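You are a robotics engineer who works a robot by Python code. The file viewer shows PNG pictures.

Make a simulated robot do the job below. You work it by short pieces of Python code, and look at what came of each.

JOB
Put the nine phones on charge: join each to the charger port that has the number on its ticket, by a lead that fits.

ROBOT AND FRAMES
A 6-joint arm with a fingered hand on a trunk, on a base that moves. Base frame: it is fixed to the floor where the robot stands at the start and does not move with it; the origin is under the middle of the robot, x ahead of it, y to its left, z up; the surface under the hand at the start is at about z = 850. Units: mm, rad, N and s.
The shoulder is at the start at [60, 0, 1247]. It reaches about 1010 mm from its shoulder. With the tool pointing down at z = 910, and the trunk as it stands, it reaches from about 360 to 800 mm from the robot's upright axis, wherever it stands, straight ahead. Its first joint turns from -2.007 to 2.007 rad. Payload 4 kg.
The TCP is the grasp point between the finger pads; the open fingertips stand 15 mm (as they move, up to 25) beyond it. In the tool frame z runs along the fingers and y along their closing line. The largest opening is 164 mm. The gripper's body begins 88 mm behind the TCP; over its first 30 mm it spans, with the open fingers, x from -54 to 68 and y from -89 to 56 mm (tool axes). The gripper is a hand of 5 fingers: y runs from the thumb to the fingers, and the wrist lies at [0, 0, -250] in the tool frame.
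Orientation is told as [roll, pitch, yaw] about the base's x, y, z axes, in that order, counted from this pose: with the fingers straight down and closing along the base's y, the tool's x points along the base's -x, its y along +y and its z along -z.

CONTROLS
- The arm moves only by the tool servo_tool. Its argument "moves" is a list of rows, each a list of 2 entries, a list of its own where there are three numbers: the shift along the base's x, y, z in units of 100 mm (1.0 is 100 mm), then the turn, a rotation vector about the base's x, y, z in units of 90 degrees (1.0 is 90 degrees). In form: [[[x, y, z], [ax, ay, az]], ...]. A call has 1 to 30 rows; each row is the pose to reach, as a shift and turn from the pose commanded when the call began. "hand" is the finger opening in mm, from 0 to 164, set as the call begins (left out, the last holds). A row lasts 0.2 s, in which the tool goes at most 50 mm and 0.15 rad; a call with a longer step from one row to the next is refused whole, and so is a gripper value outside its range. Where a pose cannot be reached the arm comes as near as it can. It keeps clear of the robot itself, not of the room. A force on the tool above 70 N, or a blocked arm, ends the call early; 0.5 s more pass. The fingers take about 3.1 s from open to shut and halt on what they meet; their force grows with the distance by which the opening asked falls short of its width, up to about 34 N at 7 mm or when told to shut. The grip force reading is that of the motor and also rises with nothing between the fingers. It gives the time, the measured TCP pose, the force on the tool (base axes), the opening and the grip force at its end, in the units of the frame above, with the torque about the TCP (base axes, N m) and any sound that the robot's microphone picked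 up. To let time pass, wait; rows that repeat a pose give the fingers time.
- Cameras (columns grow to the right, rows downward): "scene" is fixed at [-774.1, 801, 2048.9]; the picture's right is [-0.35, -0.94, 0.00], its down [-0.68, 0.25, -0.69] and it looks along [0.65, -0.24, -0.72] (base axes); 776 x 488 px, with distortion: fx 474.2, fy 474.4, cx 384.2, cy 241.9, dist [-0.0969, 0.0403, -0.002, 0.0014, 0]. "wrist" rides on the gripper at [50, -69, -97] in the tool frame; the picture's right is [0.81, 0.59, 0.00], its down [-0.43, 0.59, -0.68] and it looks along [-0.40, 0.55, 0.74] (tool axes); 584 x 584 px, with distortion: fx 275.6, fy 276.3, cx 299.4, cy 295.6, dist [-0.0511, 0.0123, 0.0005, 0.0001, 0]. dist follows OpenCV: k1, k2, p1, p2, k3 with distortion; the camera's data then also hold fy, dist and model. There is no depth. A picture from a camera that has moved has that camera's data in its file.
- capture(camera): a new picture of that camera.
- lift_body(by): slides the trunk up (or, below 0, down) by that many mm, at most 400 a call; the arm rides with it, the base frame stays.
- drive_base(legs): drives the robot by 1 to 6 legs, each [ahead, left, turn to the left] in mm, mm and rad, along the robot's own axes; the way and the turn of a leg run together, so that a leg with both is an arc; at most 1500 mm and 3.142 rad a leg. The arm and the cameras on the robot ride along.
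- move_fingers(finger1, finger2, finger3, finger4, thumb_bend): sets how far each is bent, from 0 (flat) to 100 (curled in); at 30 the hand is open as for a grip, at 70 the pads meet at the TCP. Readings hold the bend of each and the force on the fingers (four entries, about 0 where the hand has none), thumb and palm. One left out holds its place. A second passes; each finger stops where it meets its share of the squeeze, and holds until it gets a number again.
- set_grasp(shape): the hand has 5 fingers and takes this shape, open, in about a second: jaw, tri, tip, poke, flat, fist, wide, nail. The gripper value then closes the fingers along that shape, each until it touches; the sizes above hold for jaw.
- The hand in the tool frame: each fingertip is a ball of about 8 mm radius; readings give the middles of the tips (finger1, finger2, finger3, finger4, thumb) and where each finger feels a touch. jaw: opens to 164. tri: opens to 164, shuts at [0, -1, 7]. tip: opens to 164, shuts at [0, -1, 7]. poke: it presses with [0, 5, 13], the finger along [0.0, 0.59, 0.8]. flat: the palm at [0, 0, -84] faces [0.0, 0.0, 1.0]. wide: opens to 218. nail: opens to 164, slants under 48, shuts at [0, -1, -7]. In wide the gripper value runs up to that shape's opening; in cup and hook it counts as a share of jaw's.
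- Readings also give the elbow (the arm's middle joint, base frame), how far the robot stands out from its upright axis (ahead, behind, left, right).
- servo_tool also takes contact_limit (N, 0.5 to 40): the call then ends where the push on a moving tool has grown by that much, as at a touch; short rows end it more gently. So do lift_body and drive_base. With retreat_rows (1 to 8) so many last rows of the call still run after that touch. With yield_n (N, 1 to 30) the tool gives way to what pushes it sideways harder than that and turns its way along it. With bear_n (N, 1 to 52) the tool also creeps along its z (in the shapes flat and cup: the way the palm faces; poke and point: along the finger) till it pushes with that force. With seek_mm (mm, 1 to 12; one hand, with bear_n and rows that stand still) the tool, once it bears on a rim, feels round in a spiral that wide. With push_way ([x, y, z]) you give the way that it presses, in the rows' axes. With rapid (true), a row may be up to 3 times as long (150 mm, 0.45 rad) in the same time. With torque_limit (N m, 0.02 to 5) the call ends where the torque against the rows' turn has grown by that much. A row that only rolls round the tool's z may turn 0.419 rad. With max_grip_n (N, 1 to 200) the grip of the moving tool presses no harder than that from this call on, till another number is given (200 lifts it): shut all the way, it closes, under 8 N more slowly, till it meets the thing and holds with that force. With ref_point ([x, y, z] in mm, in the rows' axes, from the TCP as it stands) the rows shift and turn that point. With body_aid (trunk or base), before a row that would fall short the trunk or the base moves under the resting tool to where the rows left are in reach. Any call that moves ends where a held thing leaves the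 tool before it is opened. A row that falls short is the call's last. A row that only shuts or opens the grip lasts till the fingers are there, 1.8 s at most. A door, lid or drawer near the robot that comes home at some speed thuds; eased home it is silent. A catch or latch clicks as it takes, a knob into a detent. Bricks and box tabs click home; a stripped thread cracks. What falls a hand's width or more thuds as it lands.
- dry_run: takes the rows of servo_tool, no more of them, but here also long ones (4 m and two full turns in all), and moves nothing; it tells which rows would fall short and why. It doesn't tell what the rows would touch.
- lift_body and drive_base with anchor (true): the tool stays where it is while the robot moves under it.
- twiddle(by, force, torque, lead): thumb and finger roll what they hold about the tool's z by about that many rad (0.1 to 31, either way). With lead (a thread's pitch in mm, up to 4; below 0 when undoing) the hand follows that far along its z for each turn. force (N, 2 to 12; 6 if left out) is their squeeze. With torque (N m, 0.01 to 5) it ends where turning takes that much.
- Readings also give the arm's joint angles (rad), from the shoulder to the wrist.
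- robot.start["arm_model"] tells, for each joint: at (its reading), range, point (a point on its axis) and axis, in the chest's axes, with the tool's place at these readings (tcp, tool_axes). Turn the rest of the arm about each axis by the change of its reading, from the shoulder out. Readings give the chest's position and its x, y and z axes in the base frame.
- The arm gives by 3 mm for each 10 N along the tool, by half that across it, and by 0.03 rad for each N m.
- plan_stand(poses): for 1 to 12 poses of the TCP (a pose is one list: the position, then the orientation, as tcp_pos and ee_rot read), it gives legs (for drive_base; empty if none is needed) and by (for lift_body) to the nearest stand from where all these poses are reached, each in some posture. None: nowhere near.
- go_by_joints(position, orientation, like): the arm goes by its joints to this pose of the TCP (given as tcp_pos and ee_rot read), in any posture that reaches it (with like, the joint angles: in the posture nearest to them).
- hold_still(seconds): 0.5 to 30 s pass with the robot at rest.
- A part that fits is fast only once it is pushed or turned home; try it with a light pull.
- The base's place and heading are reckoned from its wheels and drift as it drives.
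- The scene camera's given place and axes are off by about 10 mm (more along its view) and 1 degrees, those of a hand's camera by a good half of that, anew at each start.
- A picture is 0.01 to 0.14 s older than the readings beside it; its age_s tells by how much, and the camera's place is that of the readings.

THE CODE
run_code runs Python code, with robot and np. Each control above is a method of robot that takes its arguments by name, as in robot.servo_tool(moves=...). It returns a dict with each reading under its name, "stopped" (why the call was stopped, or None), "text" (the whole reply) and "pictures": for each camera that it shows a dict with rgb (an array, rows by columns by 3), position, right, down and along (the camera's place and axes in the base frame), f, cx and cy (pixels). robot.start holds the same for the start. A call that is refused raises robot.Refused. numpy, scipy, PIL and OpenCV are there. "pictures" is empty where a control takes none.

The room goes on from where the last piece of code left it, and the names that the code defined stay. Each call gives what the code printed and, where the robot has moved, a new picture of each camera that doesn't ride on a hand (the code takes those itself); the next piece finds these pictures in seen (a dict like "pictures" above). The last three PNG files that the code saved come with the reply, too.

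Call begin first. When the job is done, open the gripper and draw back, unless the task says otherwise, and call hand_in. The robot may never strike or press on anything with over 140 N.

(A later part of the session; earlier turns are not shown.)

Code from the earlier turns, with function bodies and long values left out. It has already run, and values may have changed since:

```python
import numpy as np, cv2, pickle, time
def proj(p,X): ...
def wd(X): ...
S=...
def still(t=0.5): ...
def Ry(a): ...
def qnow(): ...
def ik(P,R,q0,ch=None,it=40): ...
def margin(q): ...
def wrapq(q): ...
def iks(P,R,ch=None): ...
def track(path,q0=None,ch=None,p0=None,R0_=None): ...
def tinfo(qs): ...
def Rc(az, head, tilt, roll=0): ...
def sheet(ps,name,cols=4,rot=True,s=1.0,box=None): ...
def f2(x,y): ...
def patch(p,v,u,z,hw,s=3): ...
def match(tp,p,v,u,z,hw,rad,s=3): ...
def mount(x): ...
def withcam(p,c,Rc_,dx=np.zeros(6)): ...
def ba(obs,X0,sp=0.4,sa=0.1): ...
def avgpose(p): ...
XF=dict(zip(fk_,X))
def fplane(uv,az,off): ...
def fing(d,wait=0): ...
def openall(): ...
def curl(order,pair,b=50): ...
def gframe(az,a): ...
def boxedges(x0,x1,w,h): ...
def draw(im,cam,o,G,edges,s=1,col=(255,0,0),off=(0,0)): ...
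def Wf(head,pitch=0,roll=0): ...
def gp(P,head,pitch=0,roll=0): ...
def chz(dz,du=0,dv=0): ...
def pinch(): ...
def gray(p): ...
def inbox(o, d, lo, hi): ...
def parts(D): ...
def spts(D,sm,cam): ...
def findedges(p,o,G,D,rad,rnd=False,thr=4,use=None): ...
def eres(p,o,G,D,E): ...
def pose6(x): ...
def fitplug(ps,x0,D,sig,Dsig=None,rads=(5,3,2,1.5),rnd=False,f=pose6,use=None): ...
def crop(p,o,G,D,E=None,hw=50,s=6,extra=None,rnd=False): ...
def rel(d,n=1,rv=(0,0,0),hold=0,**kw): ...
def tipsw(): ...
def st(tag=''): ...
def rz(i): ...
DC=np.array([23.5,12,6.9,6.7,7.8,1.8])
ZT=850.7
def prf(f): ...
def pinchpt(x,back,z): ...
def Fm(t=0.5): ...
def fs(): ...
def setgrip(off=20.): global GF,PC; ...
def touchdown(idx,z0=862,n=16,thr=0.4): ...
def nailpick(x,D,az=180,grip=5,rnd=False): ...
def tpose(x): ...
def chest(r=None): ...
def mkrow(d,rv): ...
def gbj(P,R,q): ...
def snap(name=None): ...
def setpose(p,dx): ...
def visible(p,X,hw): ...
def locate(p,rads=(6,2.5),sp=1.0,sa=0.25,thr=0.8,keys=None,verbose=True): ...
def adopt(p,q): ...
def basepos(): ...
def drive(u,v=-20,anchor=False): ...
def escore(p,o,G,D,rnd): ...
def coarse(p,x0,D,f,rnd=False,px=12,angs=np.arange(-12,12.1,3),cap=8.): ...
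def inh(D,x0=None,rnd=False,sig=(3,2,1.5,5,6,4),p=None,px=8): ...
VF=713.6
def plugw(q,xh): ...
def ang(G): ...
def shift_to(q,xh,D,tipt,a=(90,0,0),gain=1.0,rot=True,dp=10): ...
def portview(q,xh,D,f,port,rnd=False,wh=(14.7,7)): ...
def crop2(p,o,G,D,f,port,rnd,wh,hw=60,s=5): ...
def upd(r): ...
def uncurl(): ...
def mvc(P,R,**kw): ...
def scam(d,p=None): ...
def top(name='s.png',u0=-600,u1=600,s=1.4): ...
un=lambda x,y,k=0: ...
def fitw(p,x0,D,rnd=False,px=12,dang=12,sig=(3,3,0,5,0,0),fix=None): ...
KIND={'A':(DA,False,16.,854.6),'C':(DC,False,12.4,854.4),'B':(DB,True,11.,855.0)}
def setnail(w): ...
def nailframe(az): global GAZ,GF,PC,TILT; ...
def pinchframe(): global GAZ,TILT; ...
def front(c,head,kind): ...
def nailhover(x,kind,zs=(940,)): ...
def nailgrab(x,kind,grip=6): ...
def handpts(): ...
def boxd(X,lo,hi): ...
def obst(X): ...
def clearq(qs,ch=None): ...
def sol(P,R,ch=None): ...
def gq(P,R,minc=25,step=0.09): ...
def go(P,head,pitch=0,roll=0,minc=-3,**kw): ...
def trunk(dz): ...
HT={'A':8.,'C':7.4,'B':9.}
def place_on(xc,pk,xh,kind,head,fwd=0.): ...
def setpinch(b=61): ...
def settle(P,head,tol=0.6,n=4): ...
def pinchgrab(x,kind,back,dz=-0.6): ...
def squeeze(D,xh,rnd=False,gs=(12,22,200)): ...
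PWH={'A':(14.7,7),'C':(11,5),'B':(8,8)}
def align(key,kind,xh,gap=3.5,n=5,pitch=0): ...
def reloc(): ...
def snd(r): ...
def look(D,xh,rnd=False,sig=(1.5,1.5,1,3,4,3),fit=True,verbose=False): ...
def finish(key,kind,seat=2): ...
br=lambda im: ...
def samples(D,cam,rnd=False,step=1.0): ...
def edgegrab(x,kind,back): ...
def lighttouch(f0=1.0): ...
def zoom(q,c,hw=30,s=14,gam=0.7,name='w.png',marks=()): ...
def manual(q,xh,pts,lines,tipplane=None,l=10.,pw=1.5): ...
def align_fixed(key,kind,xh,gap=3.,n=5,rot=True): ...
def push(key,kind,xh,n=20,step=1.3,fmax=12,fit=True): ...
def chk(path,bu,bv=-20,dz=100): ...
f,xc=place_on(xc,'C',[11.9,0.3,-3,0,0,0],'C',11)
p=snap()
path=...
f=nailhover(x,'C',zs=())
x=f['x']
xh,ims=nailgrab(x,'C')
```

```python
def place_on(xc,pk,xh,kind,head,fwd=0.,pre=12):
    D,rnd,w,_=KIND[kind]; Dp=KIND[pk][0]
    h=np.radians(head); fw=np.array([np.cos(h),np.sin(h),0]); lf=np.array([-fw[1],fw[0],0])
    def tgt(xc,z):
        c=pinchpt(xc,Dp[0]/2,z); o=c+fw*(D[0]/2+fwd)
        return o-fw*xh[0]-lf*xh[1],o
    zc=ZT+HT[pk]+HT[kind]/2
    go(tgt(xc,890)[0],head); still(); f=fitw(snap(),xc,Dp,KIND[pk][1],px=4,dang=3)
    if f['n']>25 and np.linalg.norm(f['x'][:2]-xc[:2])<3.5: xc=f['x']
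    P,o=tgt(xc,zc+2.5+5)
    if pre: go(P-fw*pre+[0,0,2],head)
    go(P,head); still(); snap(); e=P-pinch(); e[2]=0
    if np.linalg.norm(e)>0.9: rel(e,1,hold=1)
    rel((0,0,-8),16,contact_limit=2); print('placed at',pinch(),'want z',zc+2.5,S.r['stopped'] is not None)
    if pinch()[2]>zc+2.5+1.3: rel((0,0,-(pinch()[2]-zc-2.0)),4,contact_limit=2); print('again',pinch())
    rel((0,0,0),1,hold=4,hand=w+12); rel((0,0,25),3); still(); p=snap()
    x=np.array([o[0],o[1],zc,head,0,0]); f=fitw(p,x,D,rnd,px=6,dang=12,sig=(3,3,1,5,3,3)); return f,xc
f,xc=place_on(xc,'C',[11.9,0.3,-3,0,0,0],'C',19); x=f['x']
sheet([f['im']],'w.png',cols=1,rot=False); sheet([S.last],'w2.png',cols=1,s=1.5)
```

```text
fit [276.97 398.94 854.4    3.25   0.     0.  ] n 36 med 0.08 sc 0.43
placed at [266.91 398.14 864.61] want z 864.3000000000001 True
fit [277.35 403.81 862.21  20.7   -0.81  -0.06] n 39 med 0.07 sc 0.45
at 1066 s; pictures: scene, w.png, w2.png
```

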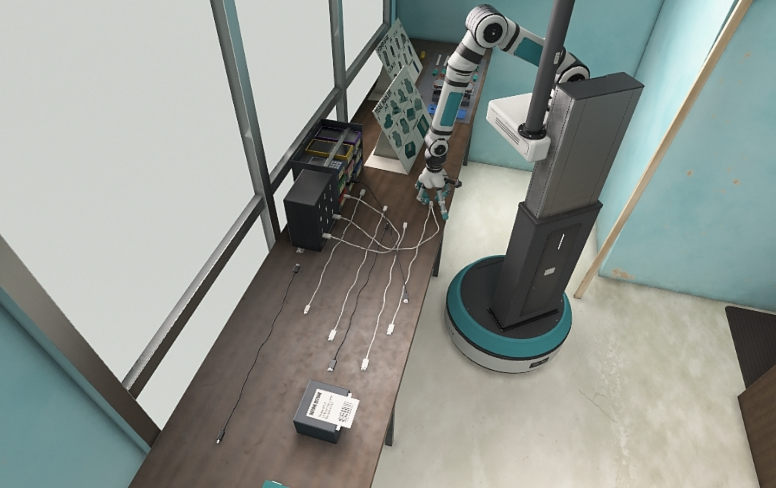

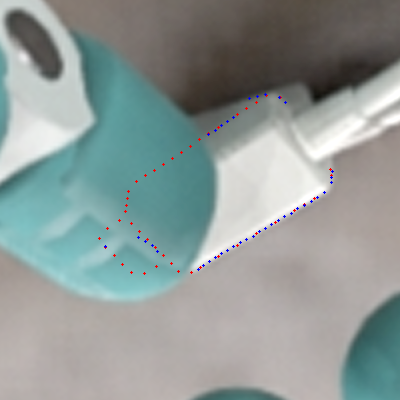

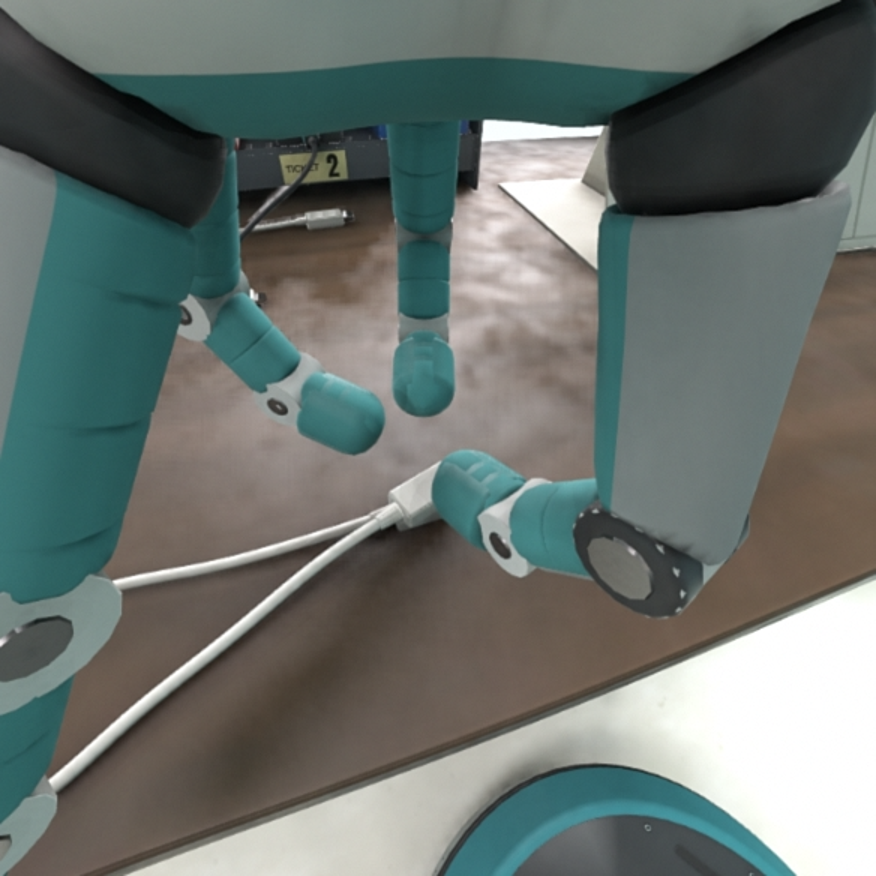

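```python
def regrab(x,kind,back):
    D,rnd=KIND[kind][:2]
    rel((0,0,90),3); setpinch()
    gq(*gp(pinchpt(x,back,950),x[3])); print(qnow())
    go(pinchpt(x,back,900),x[3]); still(); f=fitw(snap(),x,D,rnd,px=8,dang=6); x=f['x']
    xh,ims=pinchgrab(x,kind,back)
    if min(S.r['finger forces'][0],S.r['finger forces'][3])<0.6: print('LOST'); f2_=f
    else: f2_=squeeze(D,xh,rnd); xh=f2_['x']
    sheet([cv2.resize(i,(400,400)) for i in [f['im']]+ims+[f2_['im']]],'w.png',cols=4,rot=False)
    return xh
x[2]=861.7; xh=regrab(x,'C',18)
```

```text
[61.0, 79.0, 90.0, 61.0, 100.0]
[-1.79  0.96  1.85 -0.81  0.89 -0.37]
fit [277.16 402.17 861.7   21.51  -0.81  -0.06] n 58 med 0.30 sc 0.65
fit [277.26 402.33 861.7   21.56  -0.81  -0.06] n 61 med 0.30 sc 0.71
err [-0.17  0.11  0.25] [0.0, 0.0, 0.0, 0.0, 0.1, 0.1]
closed pinch [259.52 395.74 860.89] F [0.18 0.3  1.22] ff [1.7, 0.0, 0.0, 2.1, 0.0, 0.1] bend [68.0, 79.0, 89.0, 67.0, 100.0] stop None 
lift pinch [260.39 395.91 869.18] F [ 0.06 -0.13  0.13] ff [1.6, 0.0, 0.1, 1.5, 0.0, 0.0] bend [68.0, 79.0, 89.0, 67.0, 100.0] stop None 
x [15.74  1.22  0.57  1.69  7.36 -1.25] sd [0.34 0.39 0.94 1.01 1.72 3.05] n 44 med 0.16
[9.7, 0.0, 0.1, 9.7, 0.1, 0.0] [10.36  2.1   5.8 ] [12.58 -3.04  5.4 ] [[3.8, -0.5, 5.0], None, None, [-8.3, -0.6, 5.6], None]
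x [12.88 -0.48  0.28 -4.16  7.87 -2.76] sd [0.34 0.39 0.97 1.02 1.8  3.1 ] n 42 med 0.10
at 1108 s; pictures: scene, w.png
```

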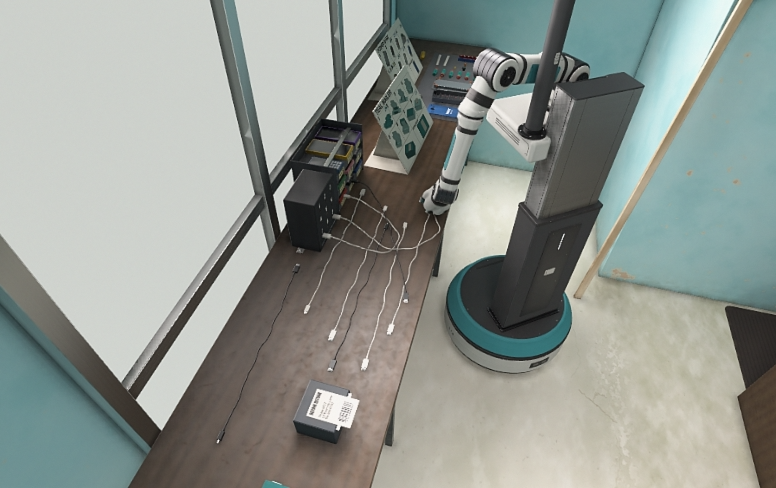

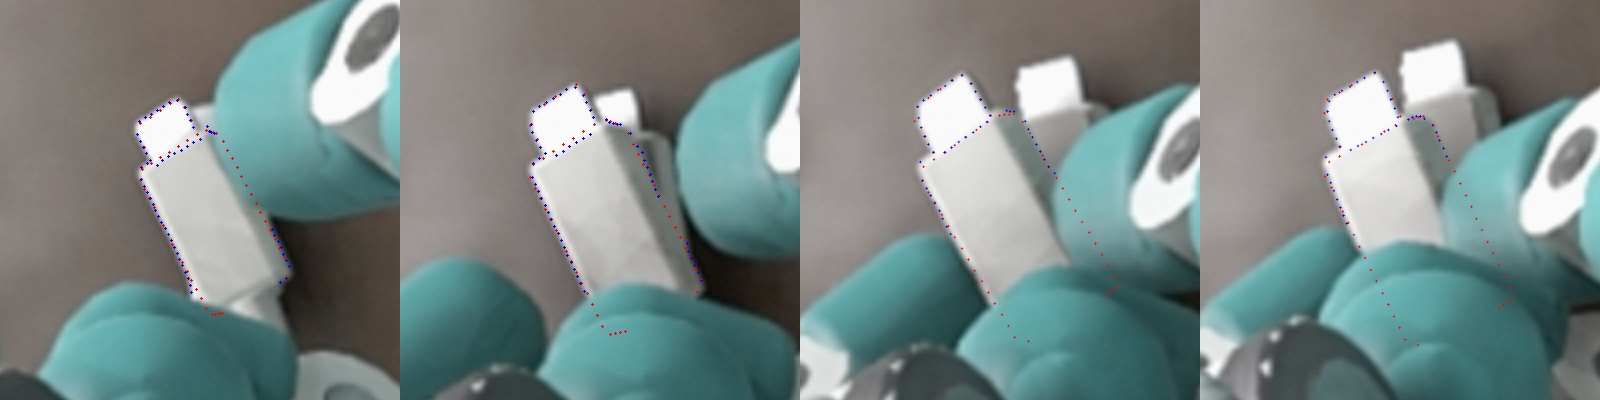

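```python
go((262,400,1000),21); go((267,520,1030),55); go((267,620,1000),90); reloc(); go((267.4,665,968),90); reloc(); f=inh(DC,xh,sig=(3,2,1.5,5,8,4)); xh=f['x']
sheet([f['im']],'w.png',cols=1,rot=False); sheet([S.last],'w2.png',cols=1,s=1.2)
```

```text
loc ['D4', 'D5', 'D6', 'D7', 'D8', 'D9', 'F6', 'T6', 'F8', 'T8', 'F3', 'T3', 'F9', 'T9', 'T7', 'F5', 'T5'] d [-0.44  0.12 -0.1 ] [-0.14 -0.06 -0.02] res 0.7
frame corr [-1.52  1.54  0.  ] 1.64
loc ['D6', 'D8', 'D9', 'T6', 'F8', 'T8', 'F3', 'T3', 'F9', 'T9', 'T7', 'F5', 'T5'] d [ 0.56  0.13 -0.73] [-0.15 -0.07 -0.03] res 1.0
frame corr [-1.29  1.8   0.  ] 1.61
x [13.37 -0.23 -0.59 -2.14 -0.68 -2.62] sd [0.32 0.38 0.93 1.04 1.87 3.08] n 44 med 0.19
at 1115 s; pictures: scene, w.png, w2.png
```

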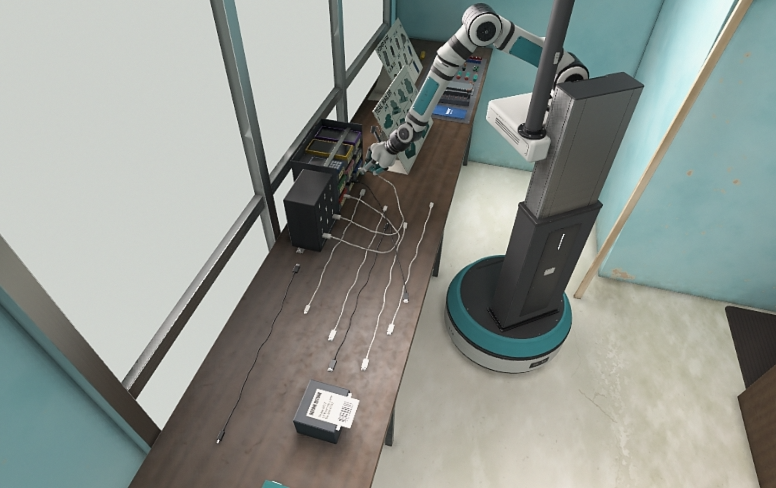

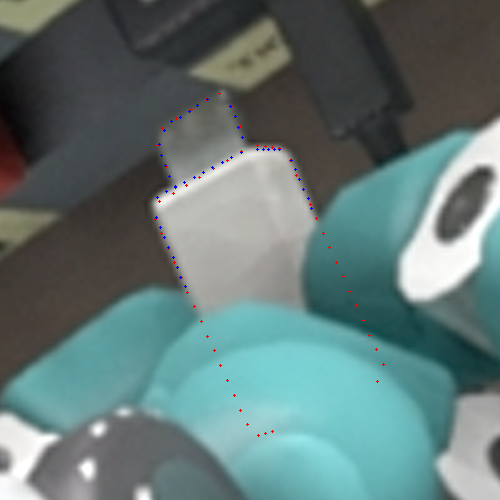

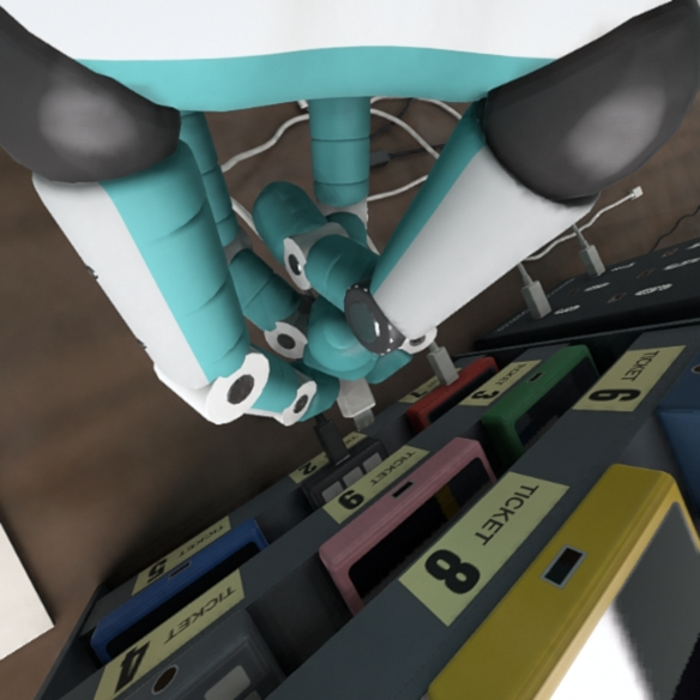

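```python
q,xh,im=align('F9','C',xh)
sheet([im],'w.png',cols=1,rot=False)
```

```text
loc ['D6', 'D8', 'D9', 'T6', 'F8', 'T8', 'F3', 'T3', 'F9', 'T9', 'T7', 'F5', 'T5'] d [ 0.04 -0.04 -0.76] [-0.14 -0.07  0.  ] res 0.9
tip [267.86 684.71 965.61] ang [88. -1. -2.] xh [13.5 -0.1 -0.9 -2.1 -1.2 -2.3] nf 13 n 45 F [0.2 0.3 0.1] ff 9.7 9.8 0.1
tip [267.14 701.79 967.41] ang [90. -0.  0.] xh [13.6  0.  -1.2 -2.4 -1.  -1.9] nf 12 n 46 F [ 0.2 -0.2 -0.3] ff 9.7 9.8 0.0
tip [267.78 710.42 969.17] ang [88.  5.  0.] xh [13.9 -0.2 -0.9 -4.4  4.  -2.1] nf 11 n 45 F [ 0.1 -0.  -0.2] ff 9.8 9.7 0.0
tip [267.41 710.44 967.39] ang [89. -3.  1.] xh [13.7 -0.1 -1.4 -4.9  0.3 -1. ] nf 9 n 41 F [ 0.2 -0.   0.4] ff 9.7 9.7 0.1
tip [268.14 709.88 967.56] ang [89. -2.  1.] xh [13.7 -0.3 -1.5 -5.6 -0.9 -0.6] nf 10 n 45 F [-0.1  0.1  0. ] ff 9.7 9.8 0.1
tip [266.87 709.89 967.57] ang [89. -1.  1.] xh [13.7 -0.3 -1.4 -5.6 -0.7 -0.6] nf 10 n 44 F [ 0.4  0.3 -0.2] ff 9.7 9.7 0.1
at 1122 s; pictures: scene, w.png
```

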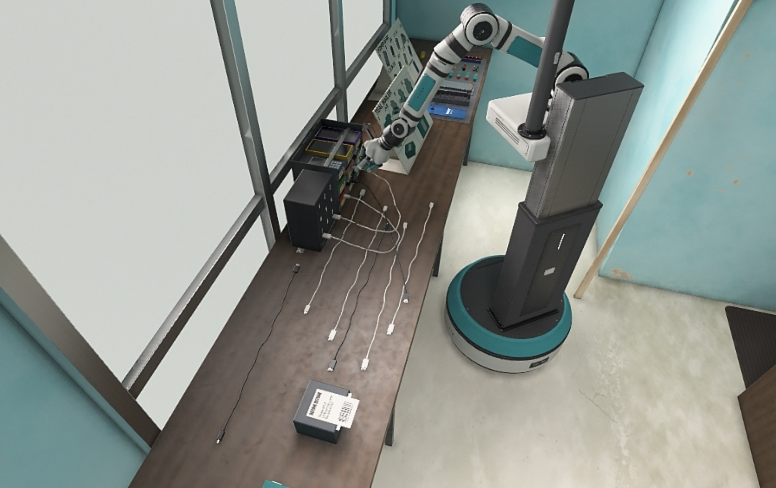

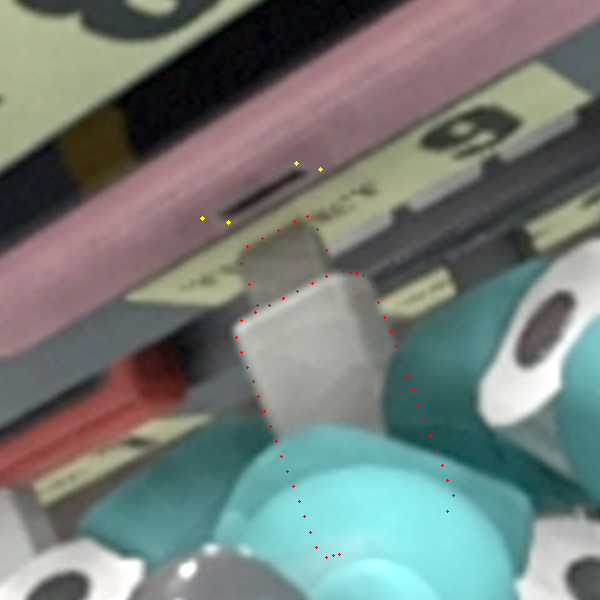

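```python
rel((0.4,1.0,0.4),1,hold=1)
def plug(key,kind,xh,fit=True,fmax=14,n=26):
    xh,outs=push(key,kind,xh,n=n,fmax=fmax,fit=fit)
    print('SNAP',S.snap)
    if S.snap: sheet([finish(key,kind)],'w2.png',cols=1,rot=False); top()
    else: sheet(outs[-3:],'w2.png',cols=3,rot=False)
    return xh
xh=plug('F9','C',xh)
```

```text
tip [267.62 711.97 967.44] ang [90. -6.  0.] xh [13.5 -0.3 -1.6 -5.  -4.7 -1.1] nf 8 n 40 F [-0.  -0.2 -0.1] ff 9.8 9.6 0.1
tip [267.67 713.23 967.52] ang [91. -4.  2.] xh [13.  -0.3 -1.7 -3.9 -3.6  0.4] nf 5 n 38 F [-0.1 -0.7 -0. ] ff 9.7 10.0 0.1
tip [267.64 713.68 967.37] ang [90. -4.  3.] xh [12.5 -0.7 -1.9 -5.  -3.7  2.1] nf 5 n 34 F [-0.  -1.4 -0.1] ff 9.9 10.0 0.1
tip [267.94 713.99 967.51] ang [90. -5.  4.] xh [12.  -0.6 -1.9 -5.3 -4.2  3.1] nf 5 n 35 F [-0.  -2.4  0. ] ff 10.1 10.1 0.1
tip [267.69 714.65 967.86] ang [90. -3.  4.] xh [11.7 -0.5 -1.8 -4.5 -2.6  3.2] nf 5 n 31 F [-0.4 -2.6 -0.3] ff 10.1 10.3 0.1
tip [267.69 715.13 968.36] ang [90.  0.  4.] xh [11.1 -0.4 -1.6 -4.5  1.   3.2] nf 5 n 31 F [-0.4 -3.4  0. ] ff 10.4 10.5 0.1
tip [267.98 715.41 969.09] ang [89.  3.  5.] xh [10.6 -0.6 -1.8 -5.9  3.7  3.8] nf 6 n 30 F [-0.1 -5.   0.4] ff 10.8 10.8 0.0
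tip [268.31 715.59 969.15] ang [87.  4.  4.] xh [10.  -0.5 -1.6 -7.8  5.   3.4] nf 6 n 31 F [-0.6 -5.7  0. ] ff 10.6 11.0 0.1
tip [268.2  715.95 969.41] ang [87.  5.  5.] xh [ 9.5 -0.5 -1.7 -7.9  5.8  3.9] nf 5 n 28 F [-0.7 -6.4 -0.1] ff 11.0 11.2 0.1
tip [268.16 716.49 969.  ] ang [87.  5.  5.] xh [ 8.9 -0.2 -1.8 -7.8  6.2  4. ] nf 5 n 25 F [-0.9 -7.6  0.2] ff 11.1 11.4 0.1
tip [268.11 716.64 968.93] ang [87.  5.  5.] xh [ 8.4 -0.3 -1.9 -8.1  6.3  4. ] nf 5 n 26 F [-1.1 -8.8  0.3] ff 11.3 11.5 0.1
tip [268.32 716.72 969.15] ang [86.  5.  5.] xh [ 8.  -0.5 -1.9 -8.7  5.7  3.7] nf 6 n 24 F [-1.2 -8.7  0. ] ff 11.7 11.6 0.1
tip [268.05 716.92 969.07] ang [86.  6.  5.] xh [ 7.5 -0.6 -1.9 -9.   6.7  3.6] nf 6 n 23 F [-1.  -9.7  0.4] ff 12.1 11.5 0.1
tip [267.86 717.25 968.69] ang [86.  8.  5.] xh [ 6.8 -0.1 -1.9 -9.1  9.4  4.1] nf 5 n 22 F [ -1.7 -10.4   0.2] ff 12.5 12.1 0.1
tip [267.44 717.87 967.41] ang [85.  6.  5.] xh [ 5.9  0.  -2.1 -9.7  7.5  4.3] nf 4 n 13 F [ -1.4 -11.4  -0.1] ff 13.1 12.0 0.0
tip [267.2  718.12 967.59] ang [85.  8.  5.] xh [ 5.1  0.1 -2.1 -9.6  8.8  4.2] nf 3 n 14 F [ -1.2 -11.5  -0.3] ff 13.6 11.6 0.1
tip [267.54 719.56 967.37] ang [83.  7.  5.] xh [  5.7  -0.3  -2.1 -12.1   8.1   4.2] nf 3 n 9 F [ -1.1 -11.4  -0.2] ff 13.8 11.7 0.1
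tip [268.49 720.75 967.5 ] ang [84.  8.  5.] xh [  5.7  -0.8  -2.2 -10.6   8.7   4.2] nf 2 n 6 F [ -1.  -12.   -0.6] ff 14.0 11.4 0.1
tip [268.17 721.51 967.51] ang [87. 10.  6.] xh [ 4.6 -0.2 -2.2 -8.2 10.8  4.4] nf 0 n 9 F [ -1.1 -11.7  -0.8] ff 13.9 11.3 0.1
   SOUND ['heard: snap']
tip [267.65 725.09 968.87] ang [86. 10.  6.] xh [ 4.  -0.1 -2.3 -8.3 10.5  4.3] nf 0 n 1 F [-1.8 -5.7 -0.9] ff 10.6 11.4 0.0
SNAP True
seat [-0.6  -9.2   0.09] [11.7, 0.0, 0.0, 13.3, 0.0, 0.0]
pull [-0.99  2.16 -2.95] [9.9, 0.0, 0.0, 9.8, 0.1, 0.1]
still touching [4.1, 0.0, 0.0, 0.1, 0.0, 0.0]
F9 seated [267.53 712.95 968.09  86.3   -0.87   0.28] n 26 med 0.08
at 1163 s; pictures: scene, w2.png, s.png
```

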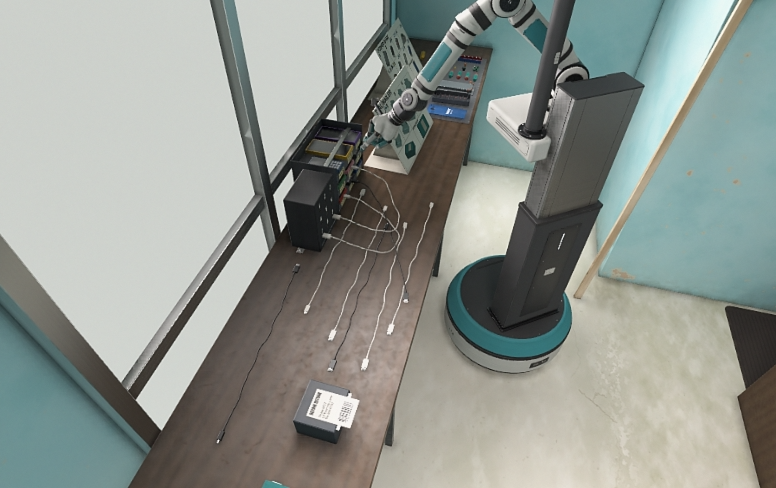

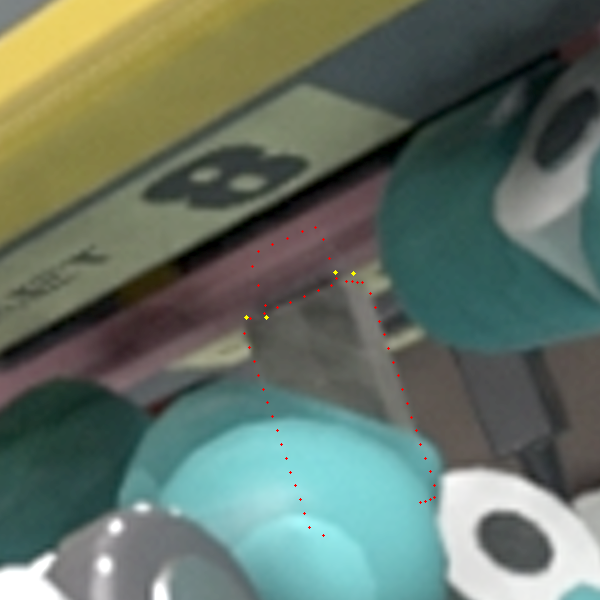

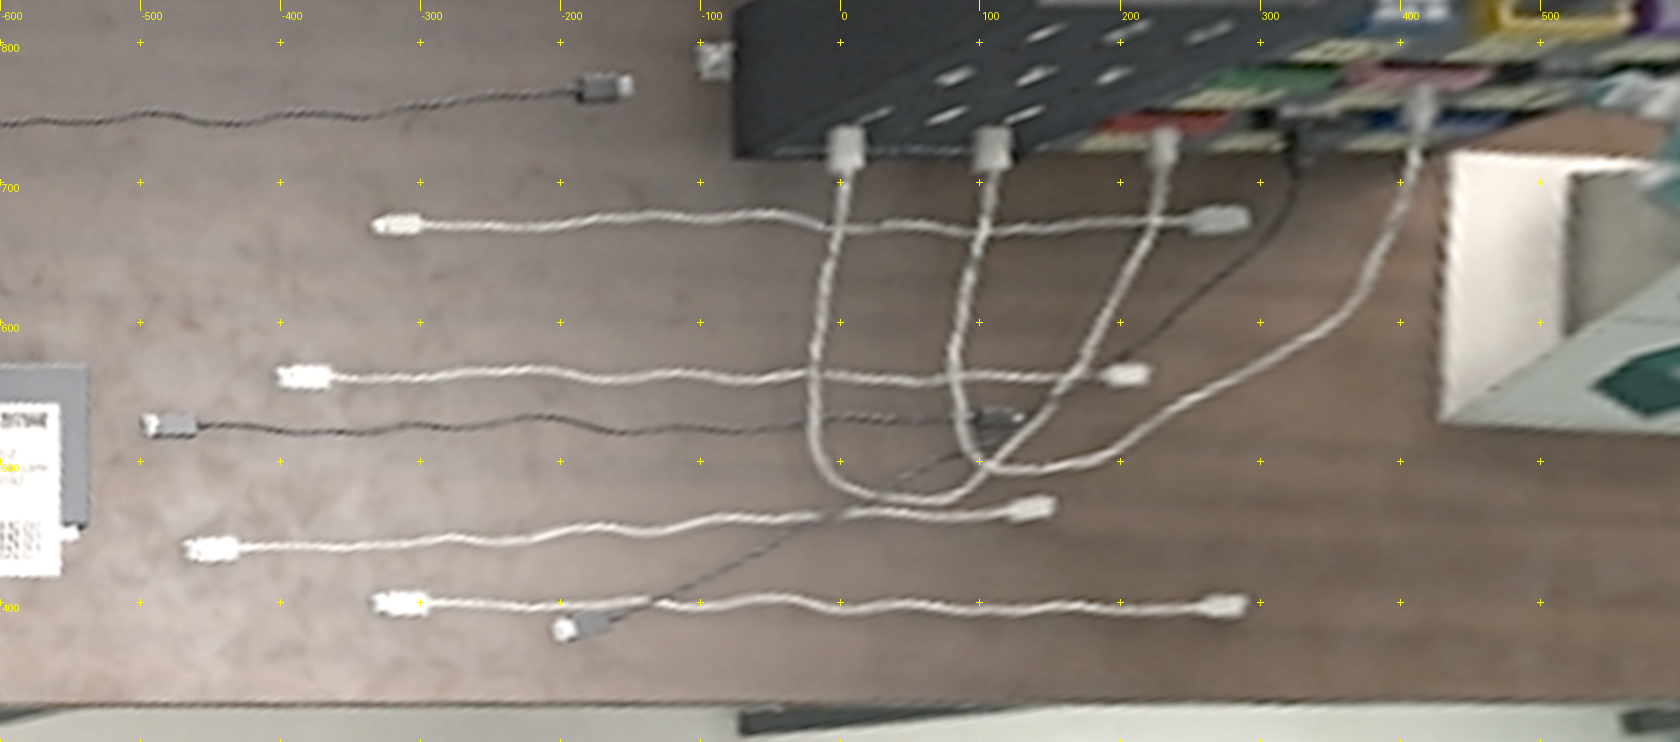

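```python
go((285,672,990),90); still(); p=snap(); q,ob=locate(p)
port=XF['F9']; f=fitplug([q],[port[0],VF-0.4,port[2],90,0,0],DC,[1.5,2,0.3,4,3,3],use=lambda s:s[0]==0,rads=(3,2,1.5)); print(f['x'],f['n'],f['med'])
zoom(q,proj(q,wd(port))[0],hw=60,s=7); sheet([p],'w2.png',cols=1,s=1.3)
```

```text
loc ['D5', 'D6', 'D8', 'D9', 'T6', 'F8', 'T8', 'T3', 'T9', 'F4', 'T4', 'T5'] d [-0.17 -0.3   0.25] [-0.22 -0.1  -0.02] res 0.9
[267.48 712.66 968.    86.43  -2.2   -0.57] 61 0.1201347822346804
at 1165 s; pictures: scene, w.png, w2.png
```

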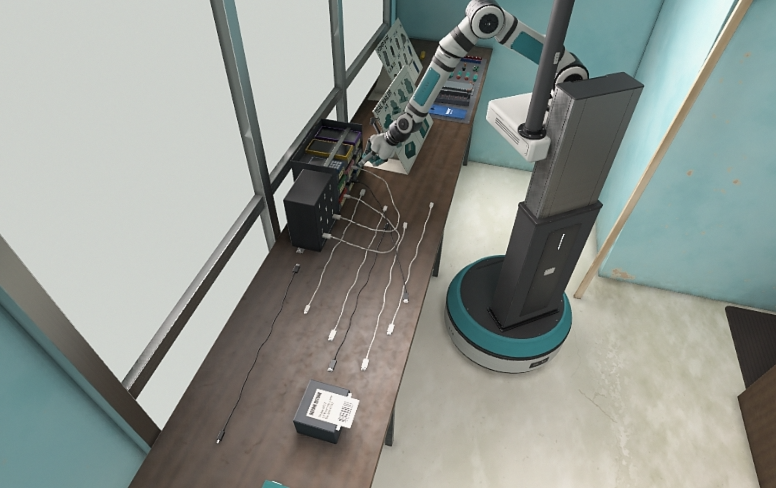

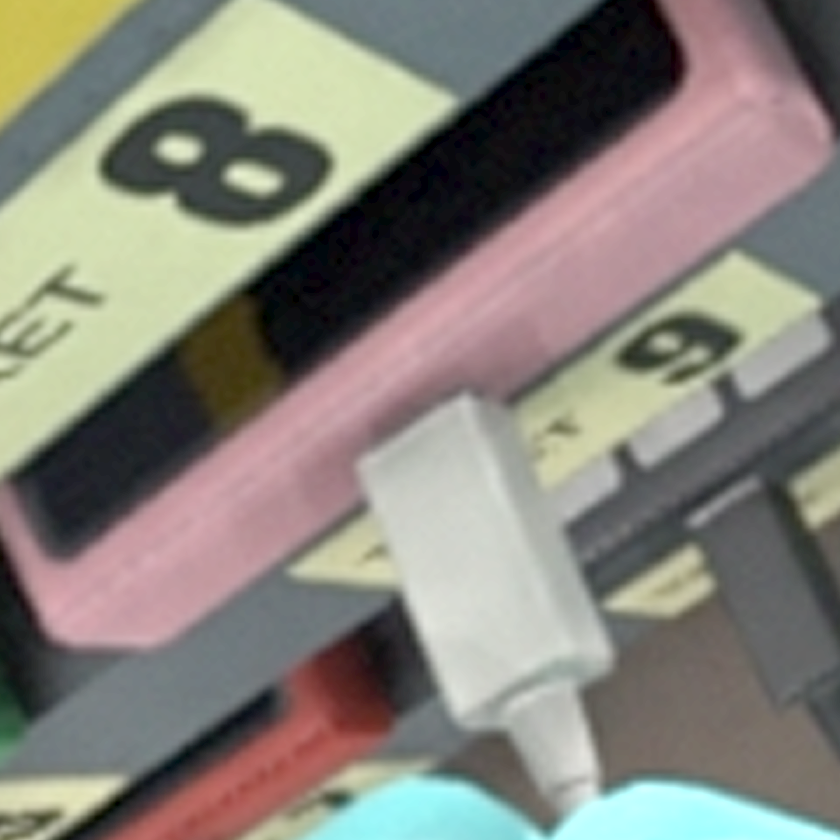

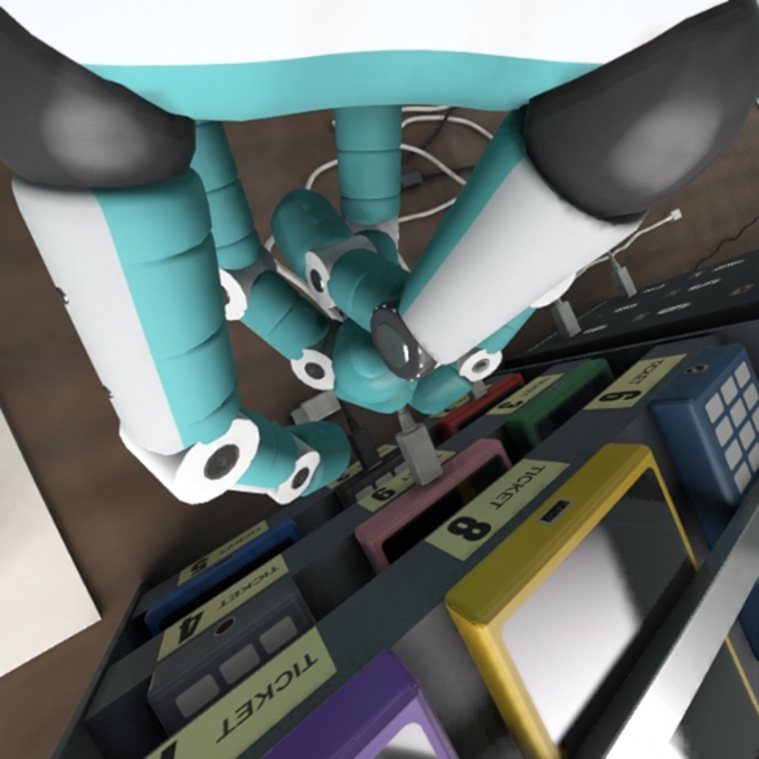

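```python
def seatfit(key,kind,q=None):
    D,rnd=KIND[kind][:2]; port=XF[key]
    if q is None: still(); q,ob=locate(snap(),verbose=False)
    f=fitplug([q],[port[0],VF-0.4,port[2],90,0,0],D,[1.5,2,0.3,4,3,3],rnd=rnd,use=lambda s:s[0]==0,rads=(3,2,1.5)); print(key,'seated',f['x'],'n',f['n'],'med %.2f'%f['med']); return q,f
port=XF['F9']; go((port[0]-0.6,688,990),90); reloc(); seatfit('F9','C')
P=np.array([port[0]-1,713-19.,port[2]+0.5]); go(P+[0,0,8],90); go(P,90); settle(P,90); st('at')
rel((0,0,0),1,max_grip_n=6); fing({0:74,3:74},1); st('closed')
for g in (12,200): rel((0,0,0),1,max_grip_n=g); fing({0:76,3:76},1)
st('sq'); S.snap=False
for k in range(10):
    rel((0,1.4,0),2,hold=1); F=Fm(); print(F,S.r['finger forces'])
    if F[1]<-9: break
seatfit('F9','C')
for k in range(10):
    rel((0,-1.5,0),2,hold=1); F=Fm()
    if F[1]>-2.5: break
print(F); fing({0:62,3:62},0.5); print(S.r['finger forces']); rel((0,-8,16),3,contact_limit=3); q,f=seatfit('F9','C')
go((285,672,990),90); q,f=seatfit('F9','C'); zoom(q,proj(q,wd(port))[0],hw=60,s=7)
```

```text
loc ['D5', 'D6', 'T6', 'F8', 'T8', 'T3', 'F4', 'T4', 'T5'] d [ 0.97 -0.73 -0.69] [-0.21 -0.15  0.08] res 0.8
frame corr [0.61 0.71 0.  ] 1.69
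F9 seated [267.54 712.61 968.14  86.52  -1.75  -1.78] n 51 med 0.07
at pinch [266.33 694.47 968.15] F [-0.31 -0.12 -0.14] ff [0.0, 0.0, 0.1, 0.0, 0.0, 0.0] bend [63.0, 83.0, 92.0, 63.0, 100.0] stop None 
closed pinch [267.12 694.56 968.55] F [ 0.01 -0.14 -0.05] ff [1.5, 0.0, 0.0, 1.3, 0.0, 0.1] bend [67.0, 81.0, 91.0, 68.0, 100.0] stop None 
sq pinch [266.65 695.34 968.47] F [0.39 2.68 0.12] ff [8.7, 0.1, 0.0, 8.5, 0.1, 0.0] bend [68.0, 82.0, 91.0, 69.0, 100.0] stop None 
[-0.03  1.95  0.07] [8.9, 0.0, 0.1, 9.0, 0.1, 0.0]
[ 0.57 -0.48  0.66] [9.4, 0.0, 0.0, 9.2, 0.1, 0.0]
[-0.61 -1.71  0.55] [9.1, 0.0, 0.0, 9.5, 0.0, 0.0]
[ 0.06 -3.25  0.9 ] [9.8, 0.0, 0.0, 9.6, 0.0, 0.0]
[-0.22 -4.87  0.27] [9.9, 0.0, 0.0, 9.7, 0.0, 0.1]
[ 0.04 -6.24  0.36] [10.2, 0.0, 0.0, 9.7, 0.1, 0.1]
[-0.48 -6.77  0.36] [10.4, 0.0, 0.0, 10.0, 0.1, 0.1]
[ 0.29 -7.6   0.33] [10.4, 0.0, 0.1, 10.3, 0.1, 0.0]
[-0.28 -8.98 -0.02] [10.7, 0.0, 0.0, 10.3, 0.1, 0.0]
[ 0.04 -8.56  0.13] [10.7, 0.1, 0.0, 10.5, 0.1, 0.0]
F9 seated [268.01 712.87 968.07  89.27   0.86   0.17] n 24 med 0.13
[-0.47 -2.07 -0.27]
[0.1, 0.1, 0.0, 0.0, 0.1, 0.0]
F9 seated [267.83 713.16 968.12  90.47  -0.5   -0.13] n 51 med 0.09
F9 seated [267.92 713.14 968.08  90.49   0.09   2.04] n 63 med 0.12
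at 1201 s; pictures: scene, w.png
```

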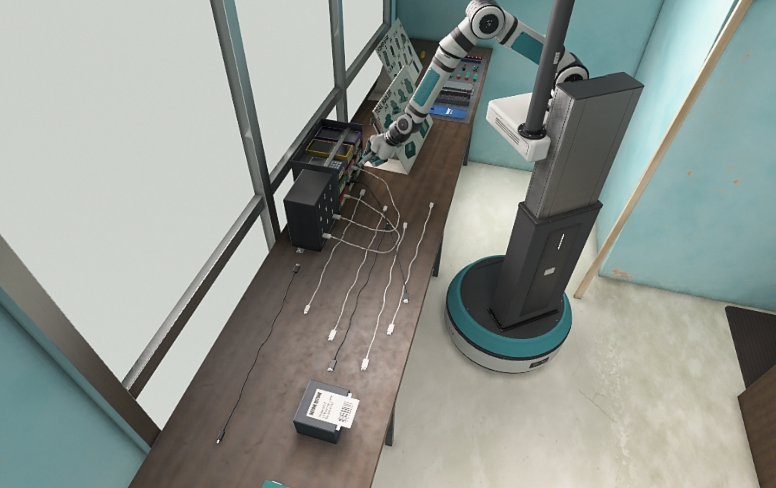

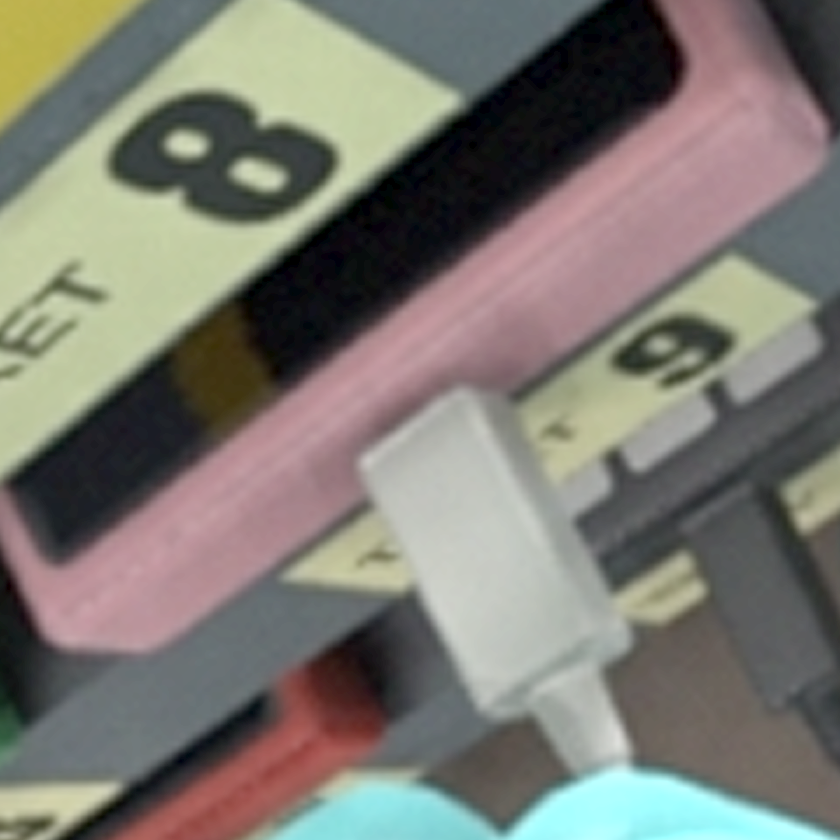

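```python
def finish(key,kind,seat=2):
    D,rnd,w,_=KIND[kind]; port=XF[key]
    for k in range(seat):
        rel((0,1.0,0),2,hold=1); F=Fm(); ff=S.r['finger forces']
        if F[1]<-10.5 or max(ff[1],ff[2],ff[4],ff[5])>1: break
    print('seat',F,ff)
    for k in range(14):
        rel((0,-2 if F[1]<-2 else -1.3,0),2,hold=1); F=Fm()
        if F[1]>1.0: break
    print('pull',F,S.r['finger forces'])
    for k in range(6):
        rel((0,1.5,0),2,hold=1); F=Fm()
        if F[1]<-4: break
    rel((0,-2.5,0),2,hold=1); print('before release',Fm())
    b=np.interp((w/2+7+7)/0.951,[12.1,20.2,28.7],[68,64,60]); fing({0:b,3:b},0.5); ff=S.r['finger forces']
    if max(ff)>0.5: print('still touching',ff,S.r.get('touch'))
    rel((0,-8,14),3,contact_limit=3); S.used.add(key); q,f=seatfit(key,kind)
    im=crop2(q,*pose6(f['x']),D,f,port,rnd,PWH[kind]); rel((0,-45,70),4)
    return im
go((267,620,1060),90); go((200,500,1100),90); top('s.png',200,1300,1.3)
setnail(16.); nailframe(0)
print(chk([((-383,560,860),180),((-383,560,1000),180),((-430,540,1250),180),((-350,470,1500),180)],-150,-20,50))
print(chk([((-350,470,1500),180),((180,420,1500),180)],-150,-20,100))
print(chk([((830,420,1500),180),((790,410,1390),180),((450,402,1000),180),((266,400,862),180)],500,-20,100))
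```

```text
({'margin': -0.35, 'step': 0.05, 'end': array([-1.43,  0.27,  1.11,  0.  ,  1.77,  0.5 ])}, 59.0, array([-1.41,  1.16,  1.33,  0.  ,  0.65,  0.47]), array([-1.43,  0.27,  1.11,  0.  ,  1.77,  0.5 ]))
({'margin': -0.21, 'step': 0.06, 'end': array([-0.32,  0.15,  1.38,  0.  ,  1.61, -0.61])}, 373.0, array([-1.43,  0.23,  1.28,  0.  ,  1.63,  0.5 ]), array([-0.32,  0.15,  1.38,  0.  ,  1.61, -0.61]))
({'margin': -0.19, 'step': 0.09, 'end': array([-1.56,  1.07,  1.79,  0.  ,  0.28,  0.63])}, 127.0, array([-0.32,  0.15,  1.38,  0.  ,  1.61, -0.61]), array([-1.56,  1.07,  1.79,  0.  ,  0.28,  0.63]))
at 1217 s; pictures: scene, s.png
```

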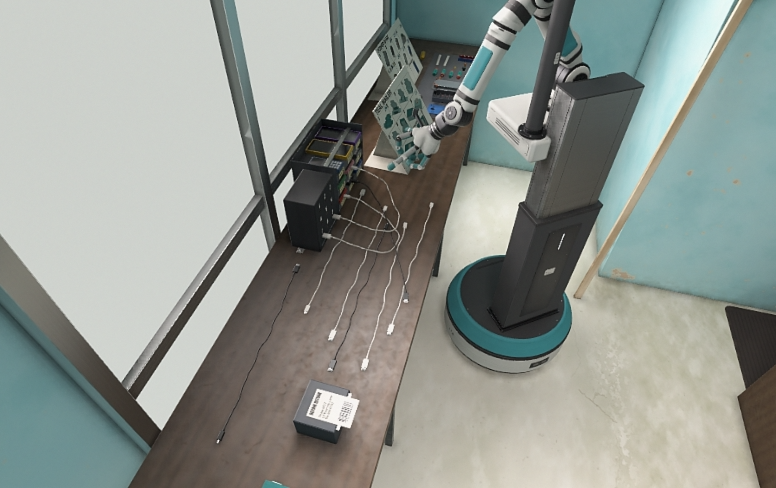

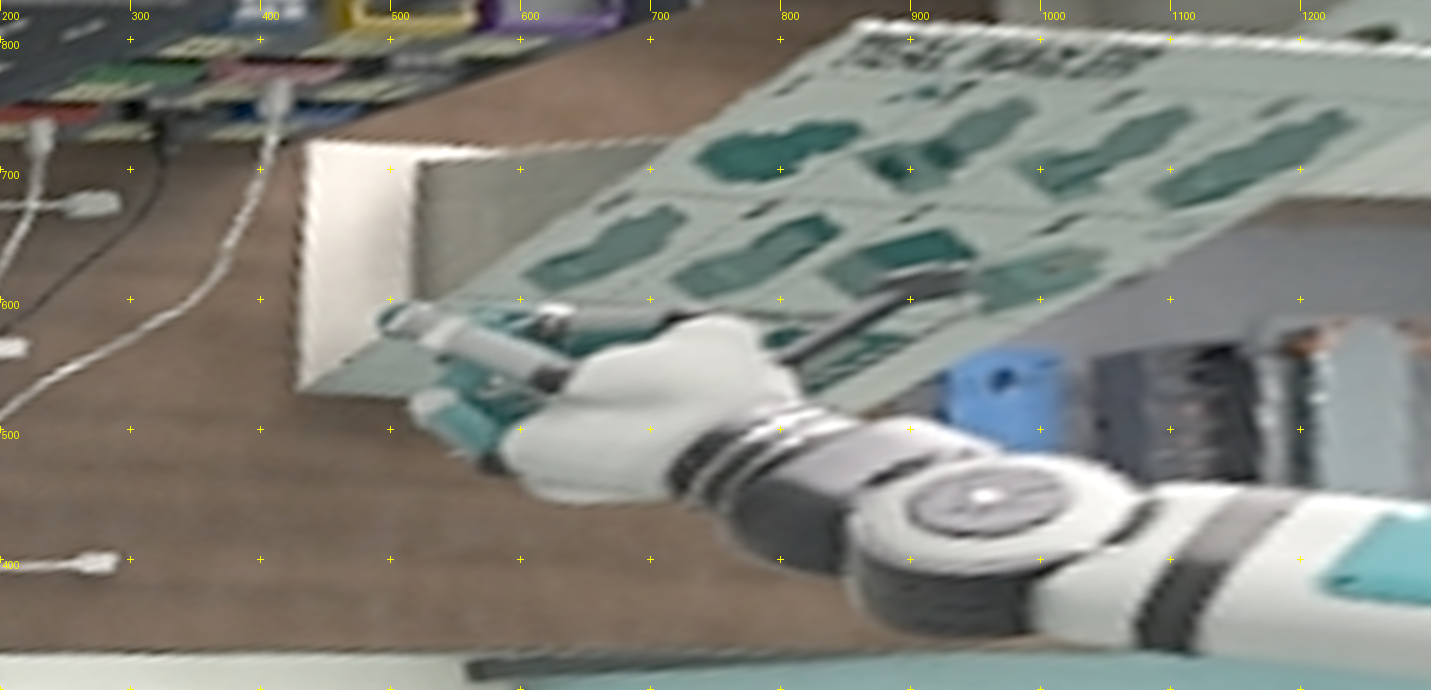

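```python
print(S.r['trunk travel left (down, up)'])
gq(*gp((190,520,1100),180)); drive(-150); trunk(50); print(pinch(),qnow())
top('s.png',200,1300,1.3)
```

```text
[-873.0, 117.0]
base (array([-151.69,  -18.42,    0.  ]), np.float64(-0.012476914783733657)) None
[-369.24  521.   1099.5 ] [-1.44  0.59  1.66  0.    0.89  0.51]
at 1230 s; pictures: scene, s.png
```

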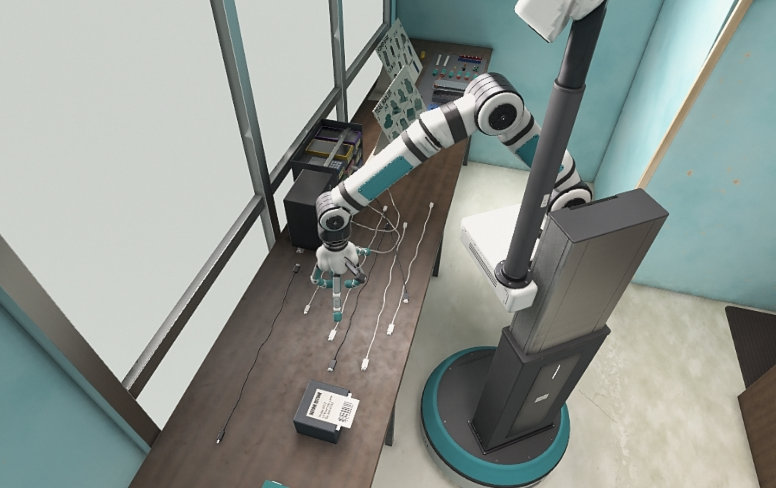

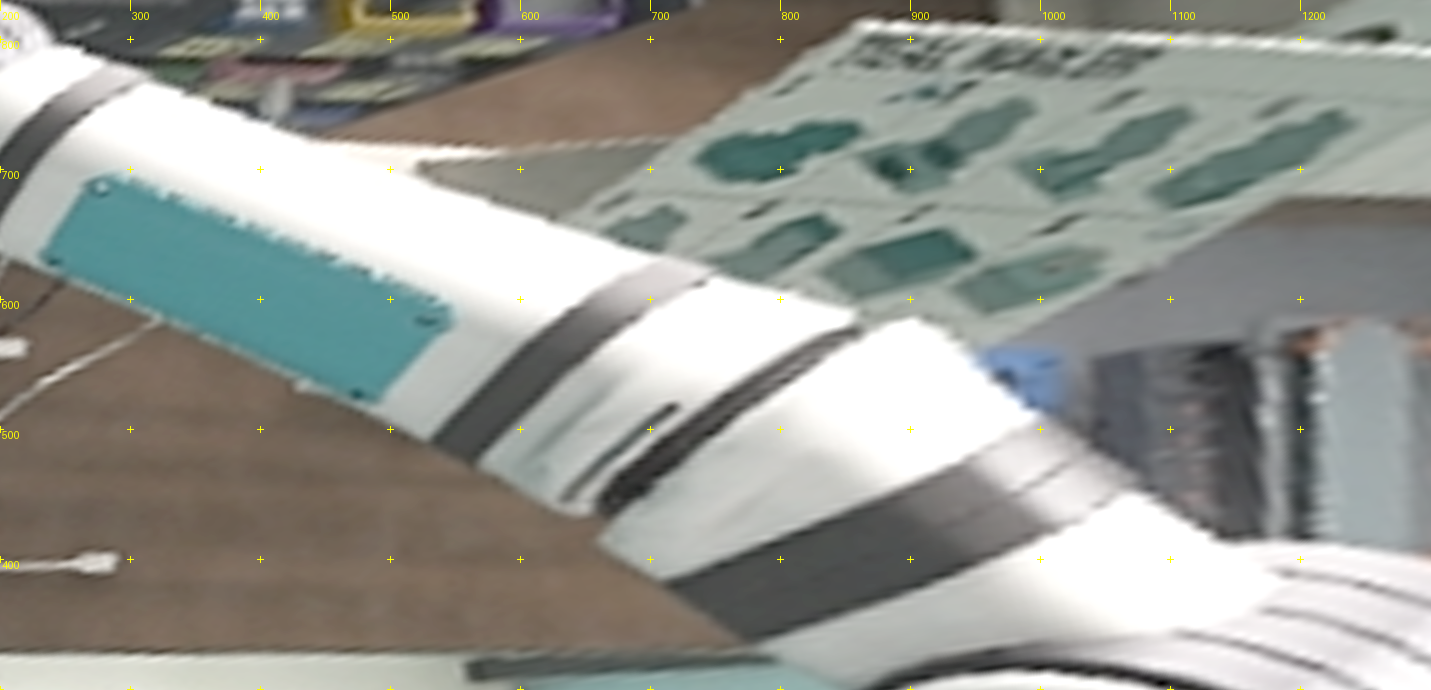

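```python
x=front((-383,560),180,'A'); f=nailhover(x,'A',zs=(960,)); x=f['x']
sheet([f['im']],'w.png',cols=1,rot=False); sheet([S.last],'w2.png',cols=1)
```

```text
fit [-394.3   556.75  854.6   179.45    0.      0.  ] n 61 med 0.12 sc 0.58
at 1233 s; pictures: scene, w.png, w2.png
```

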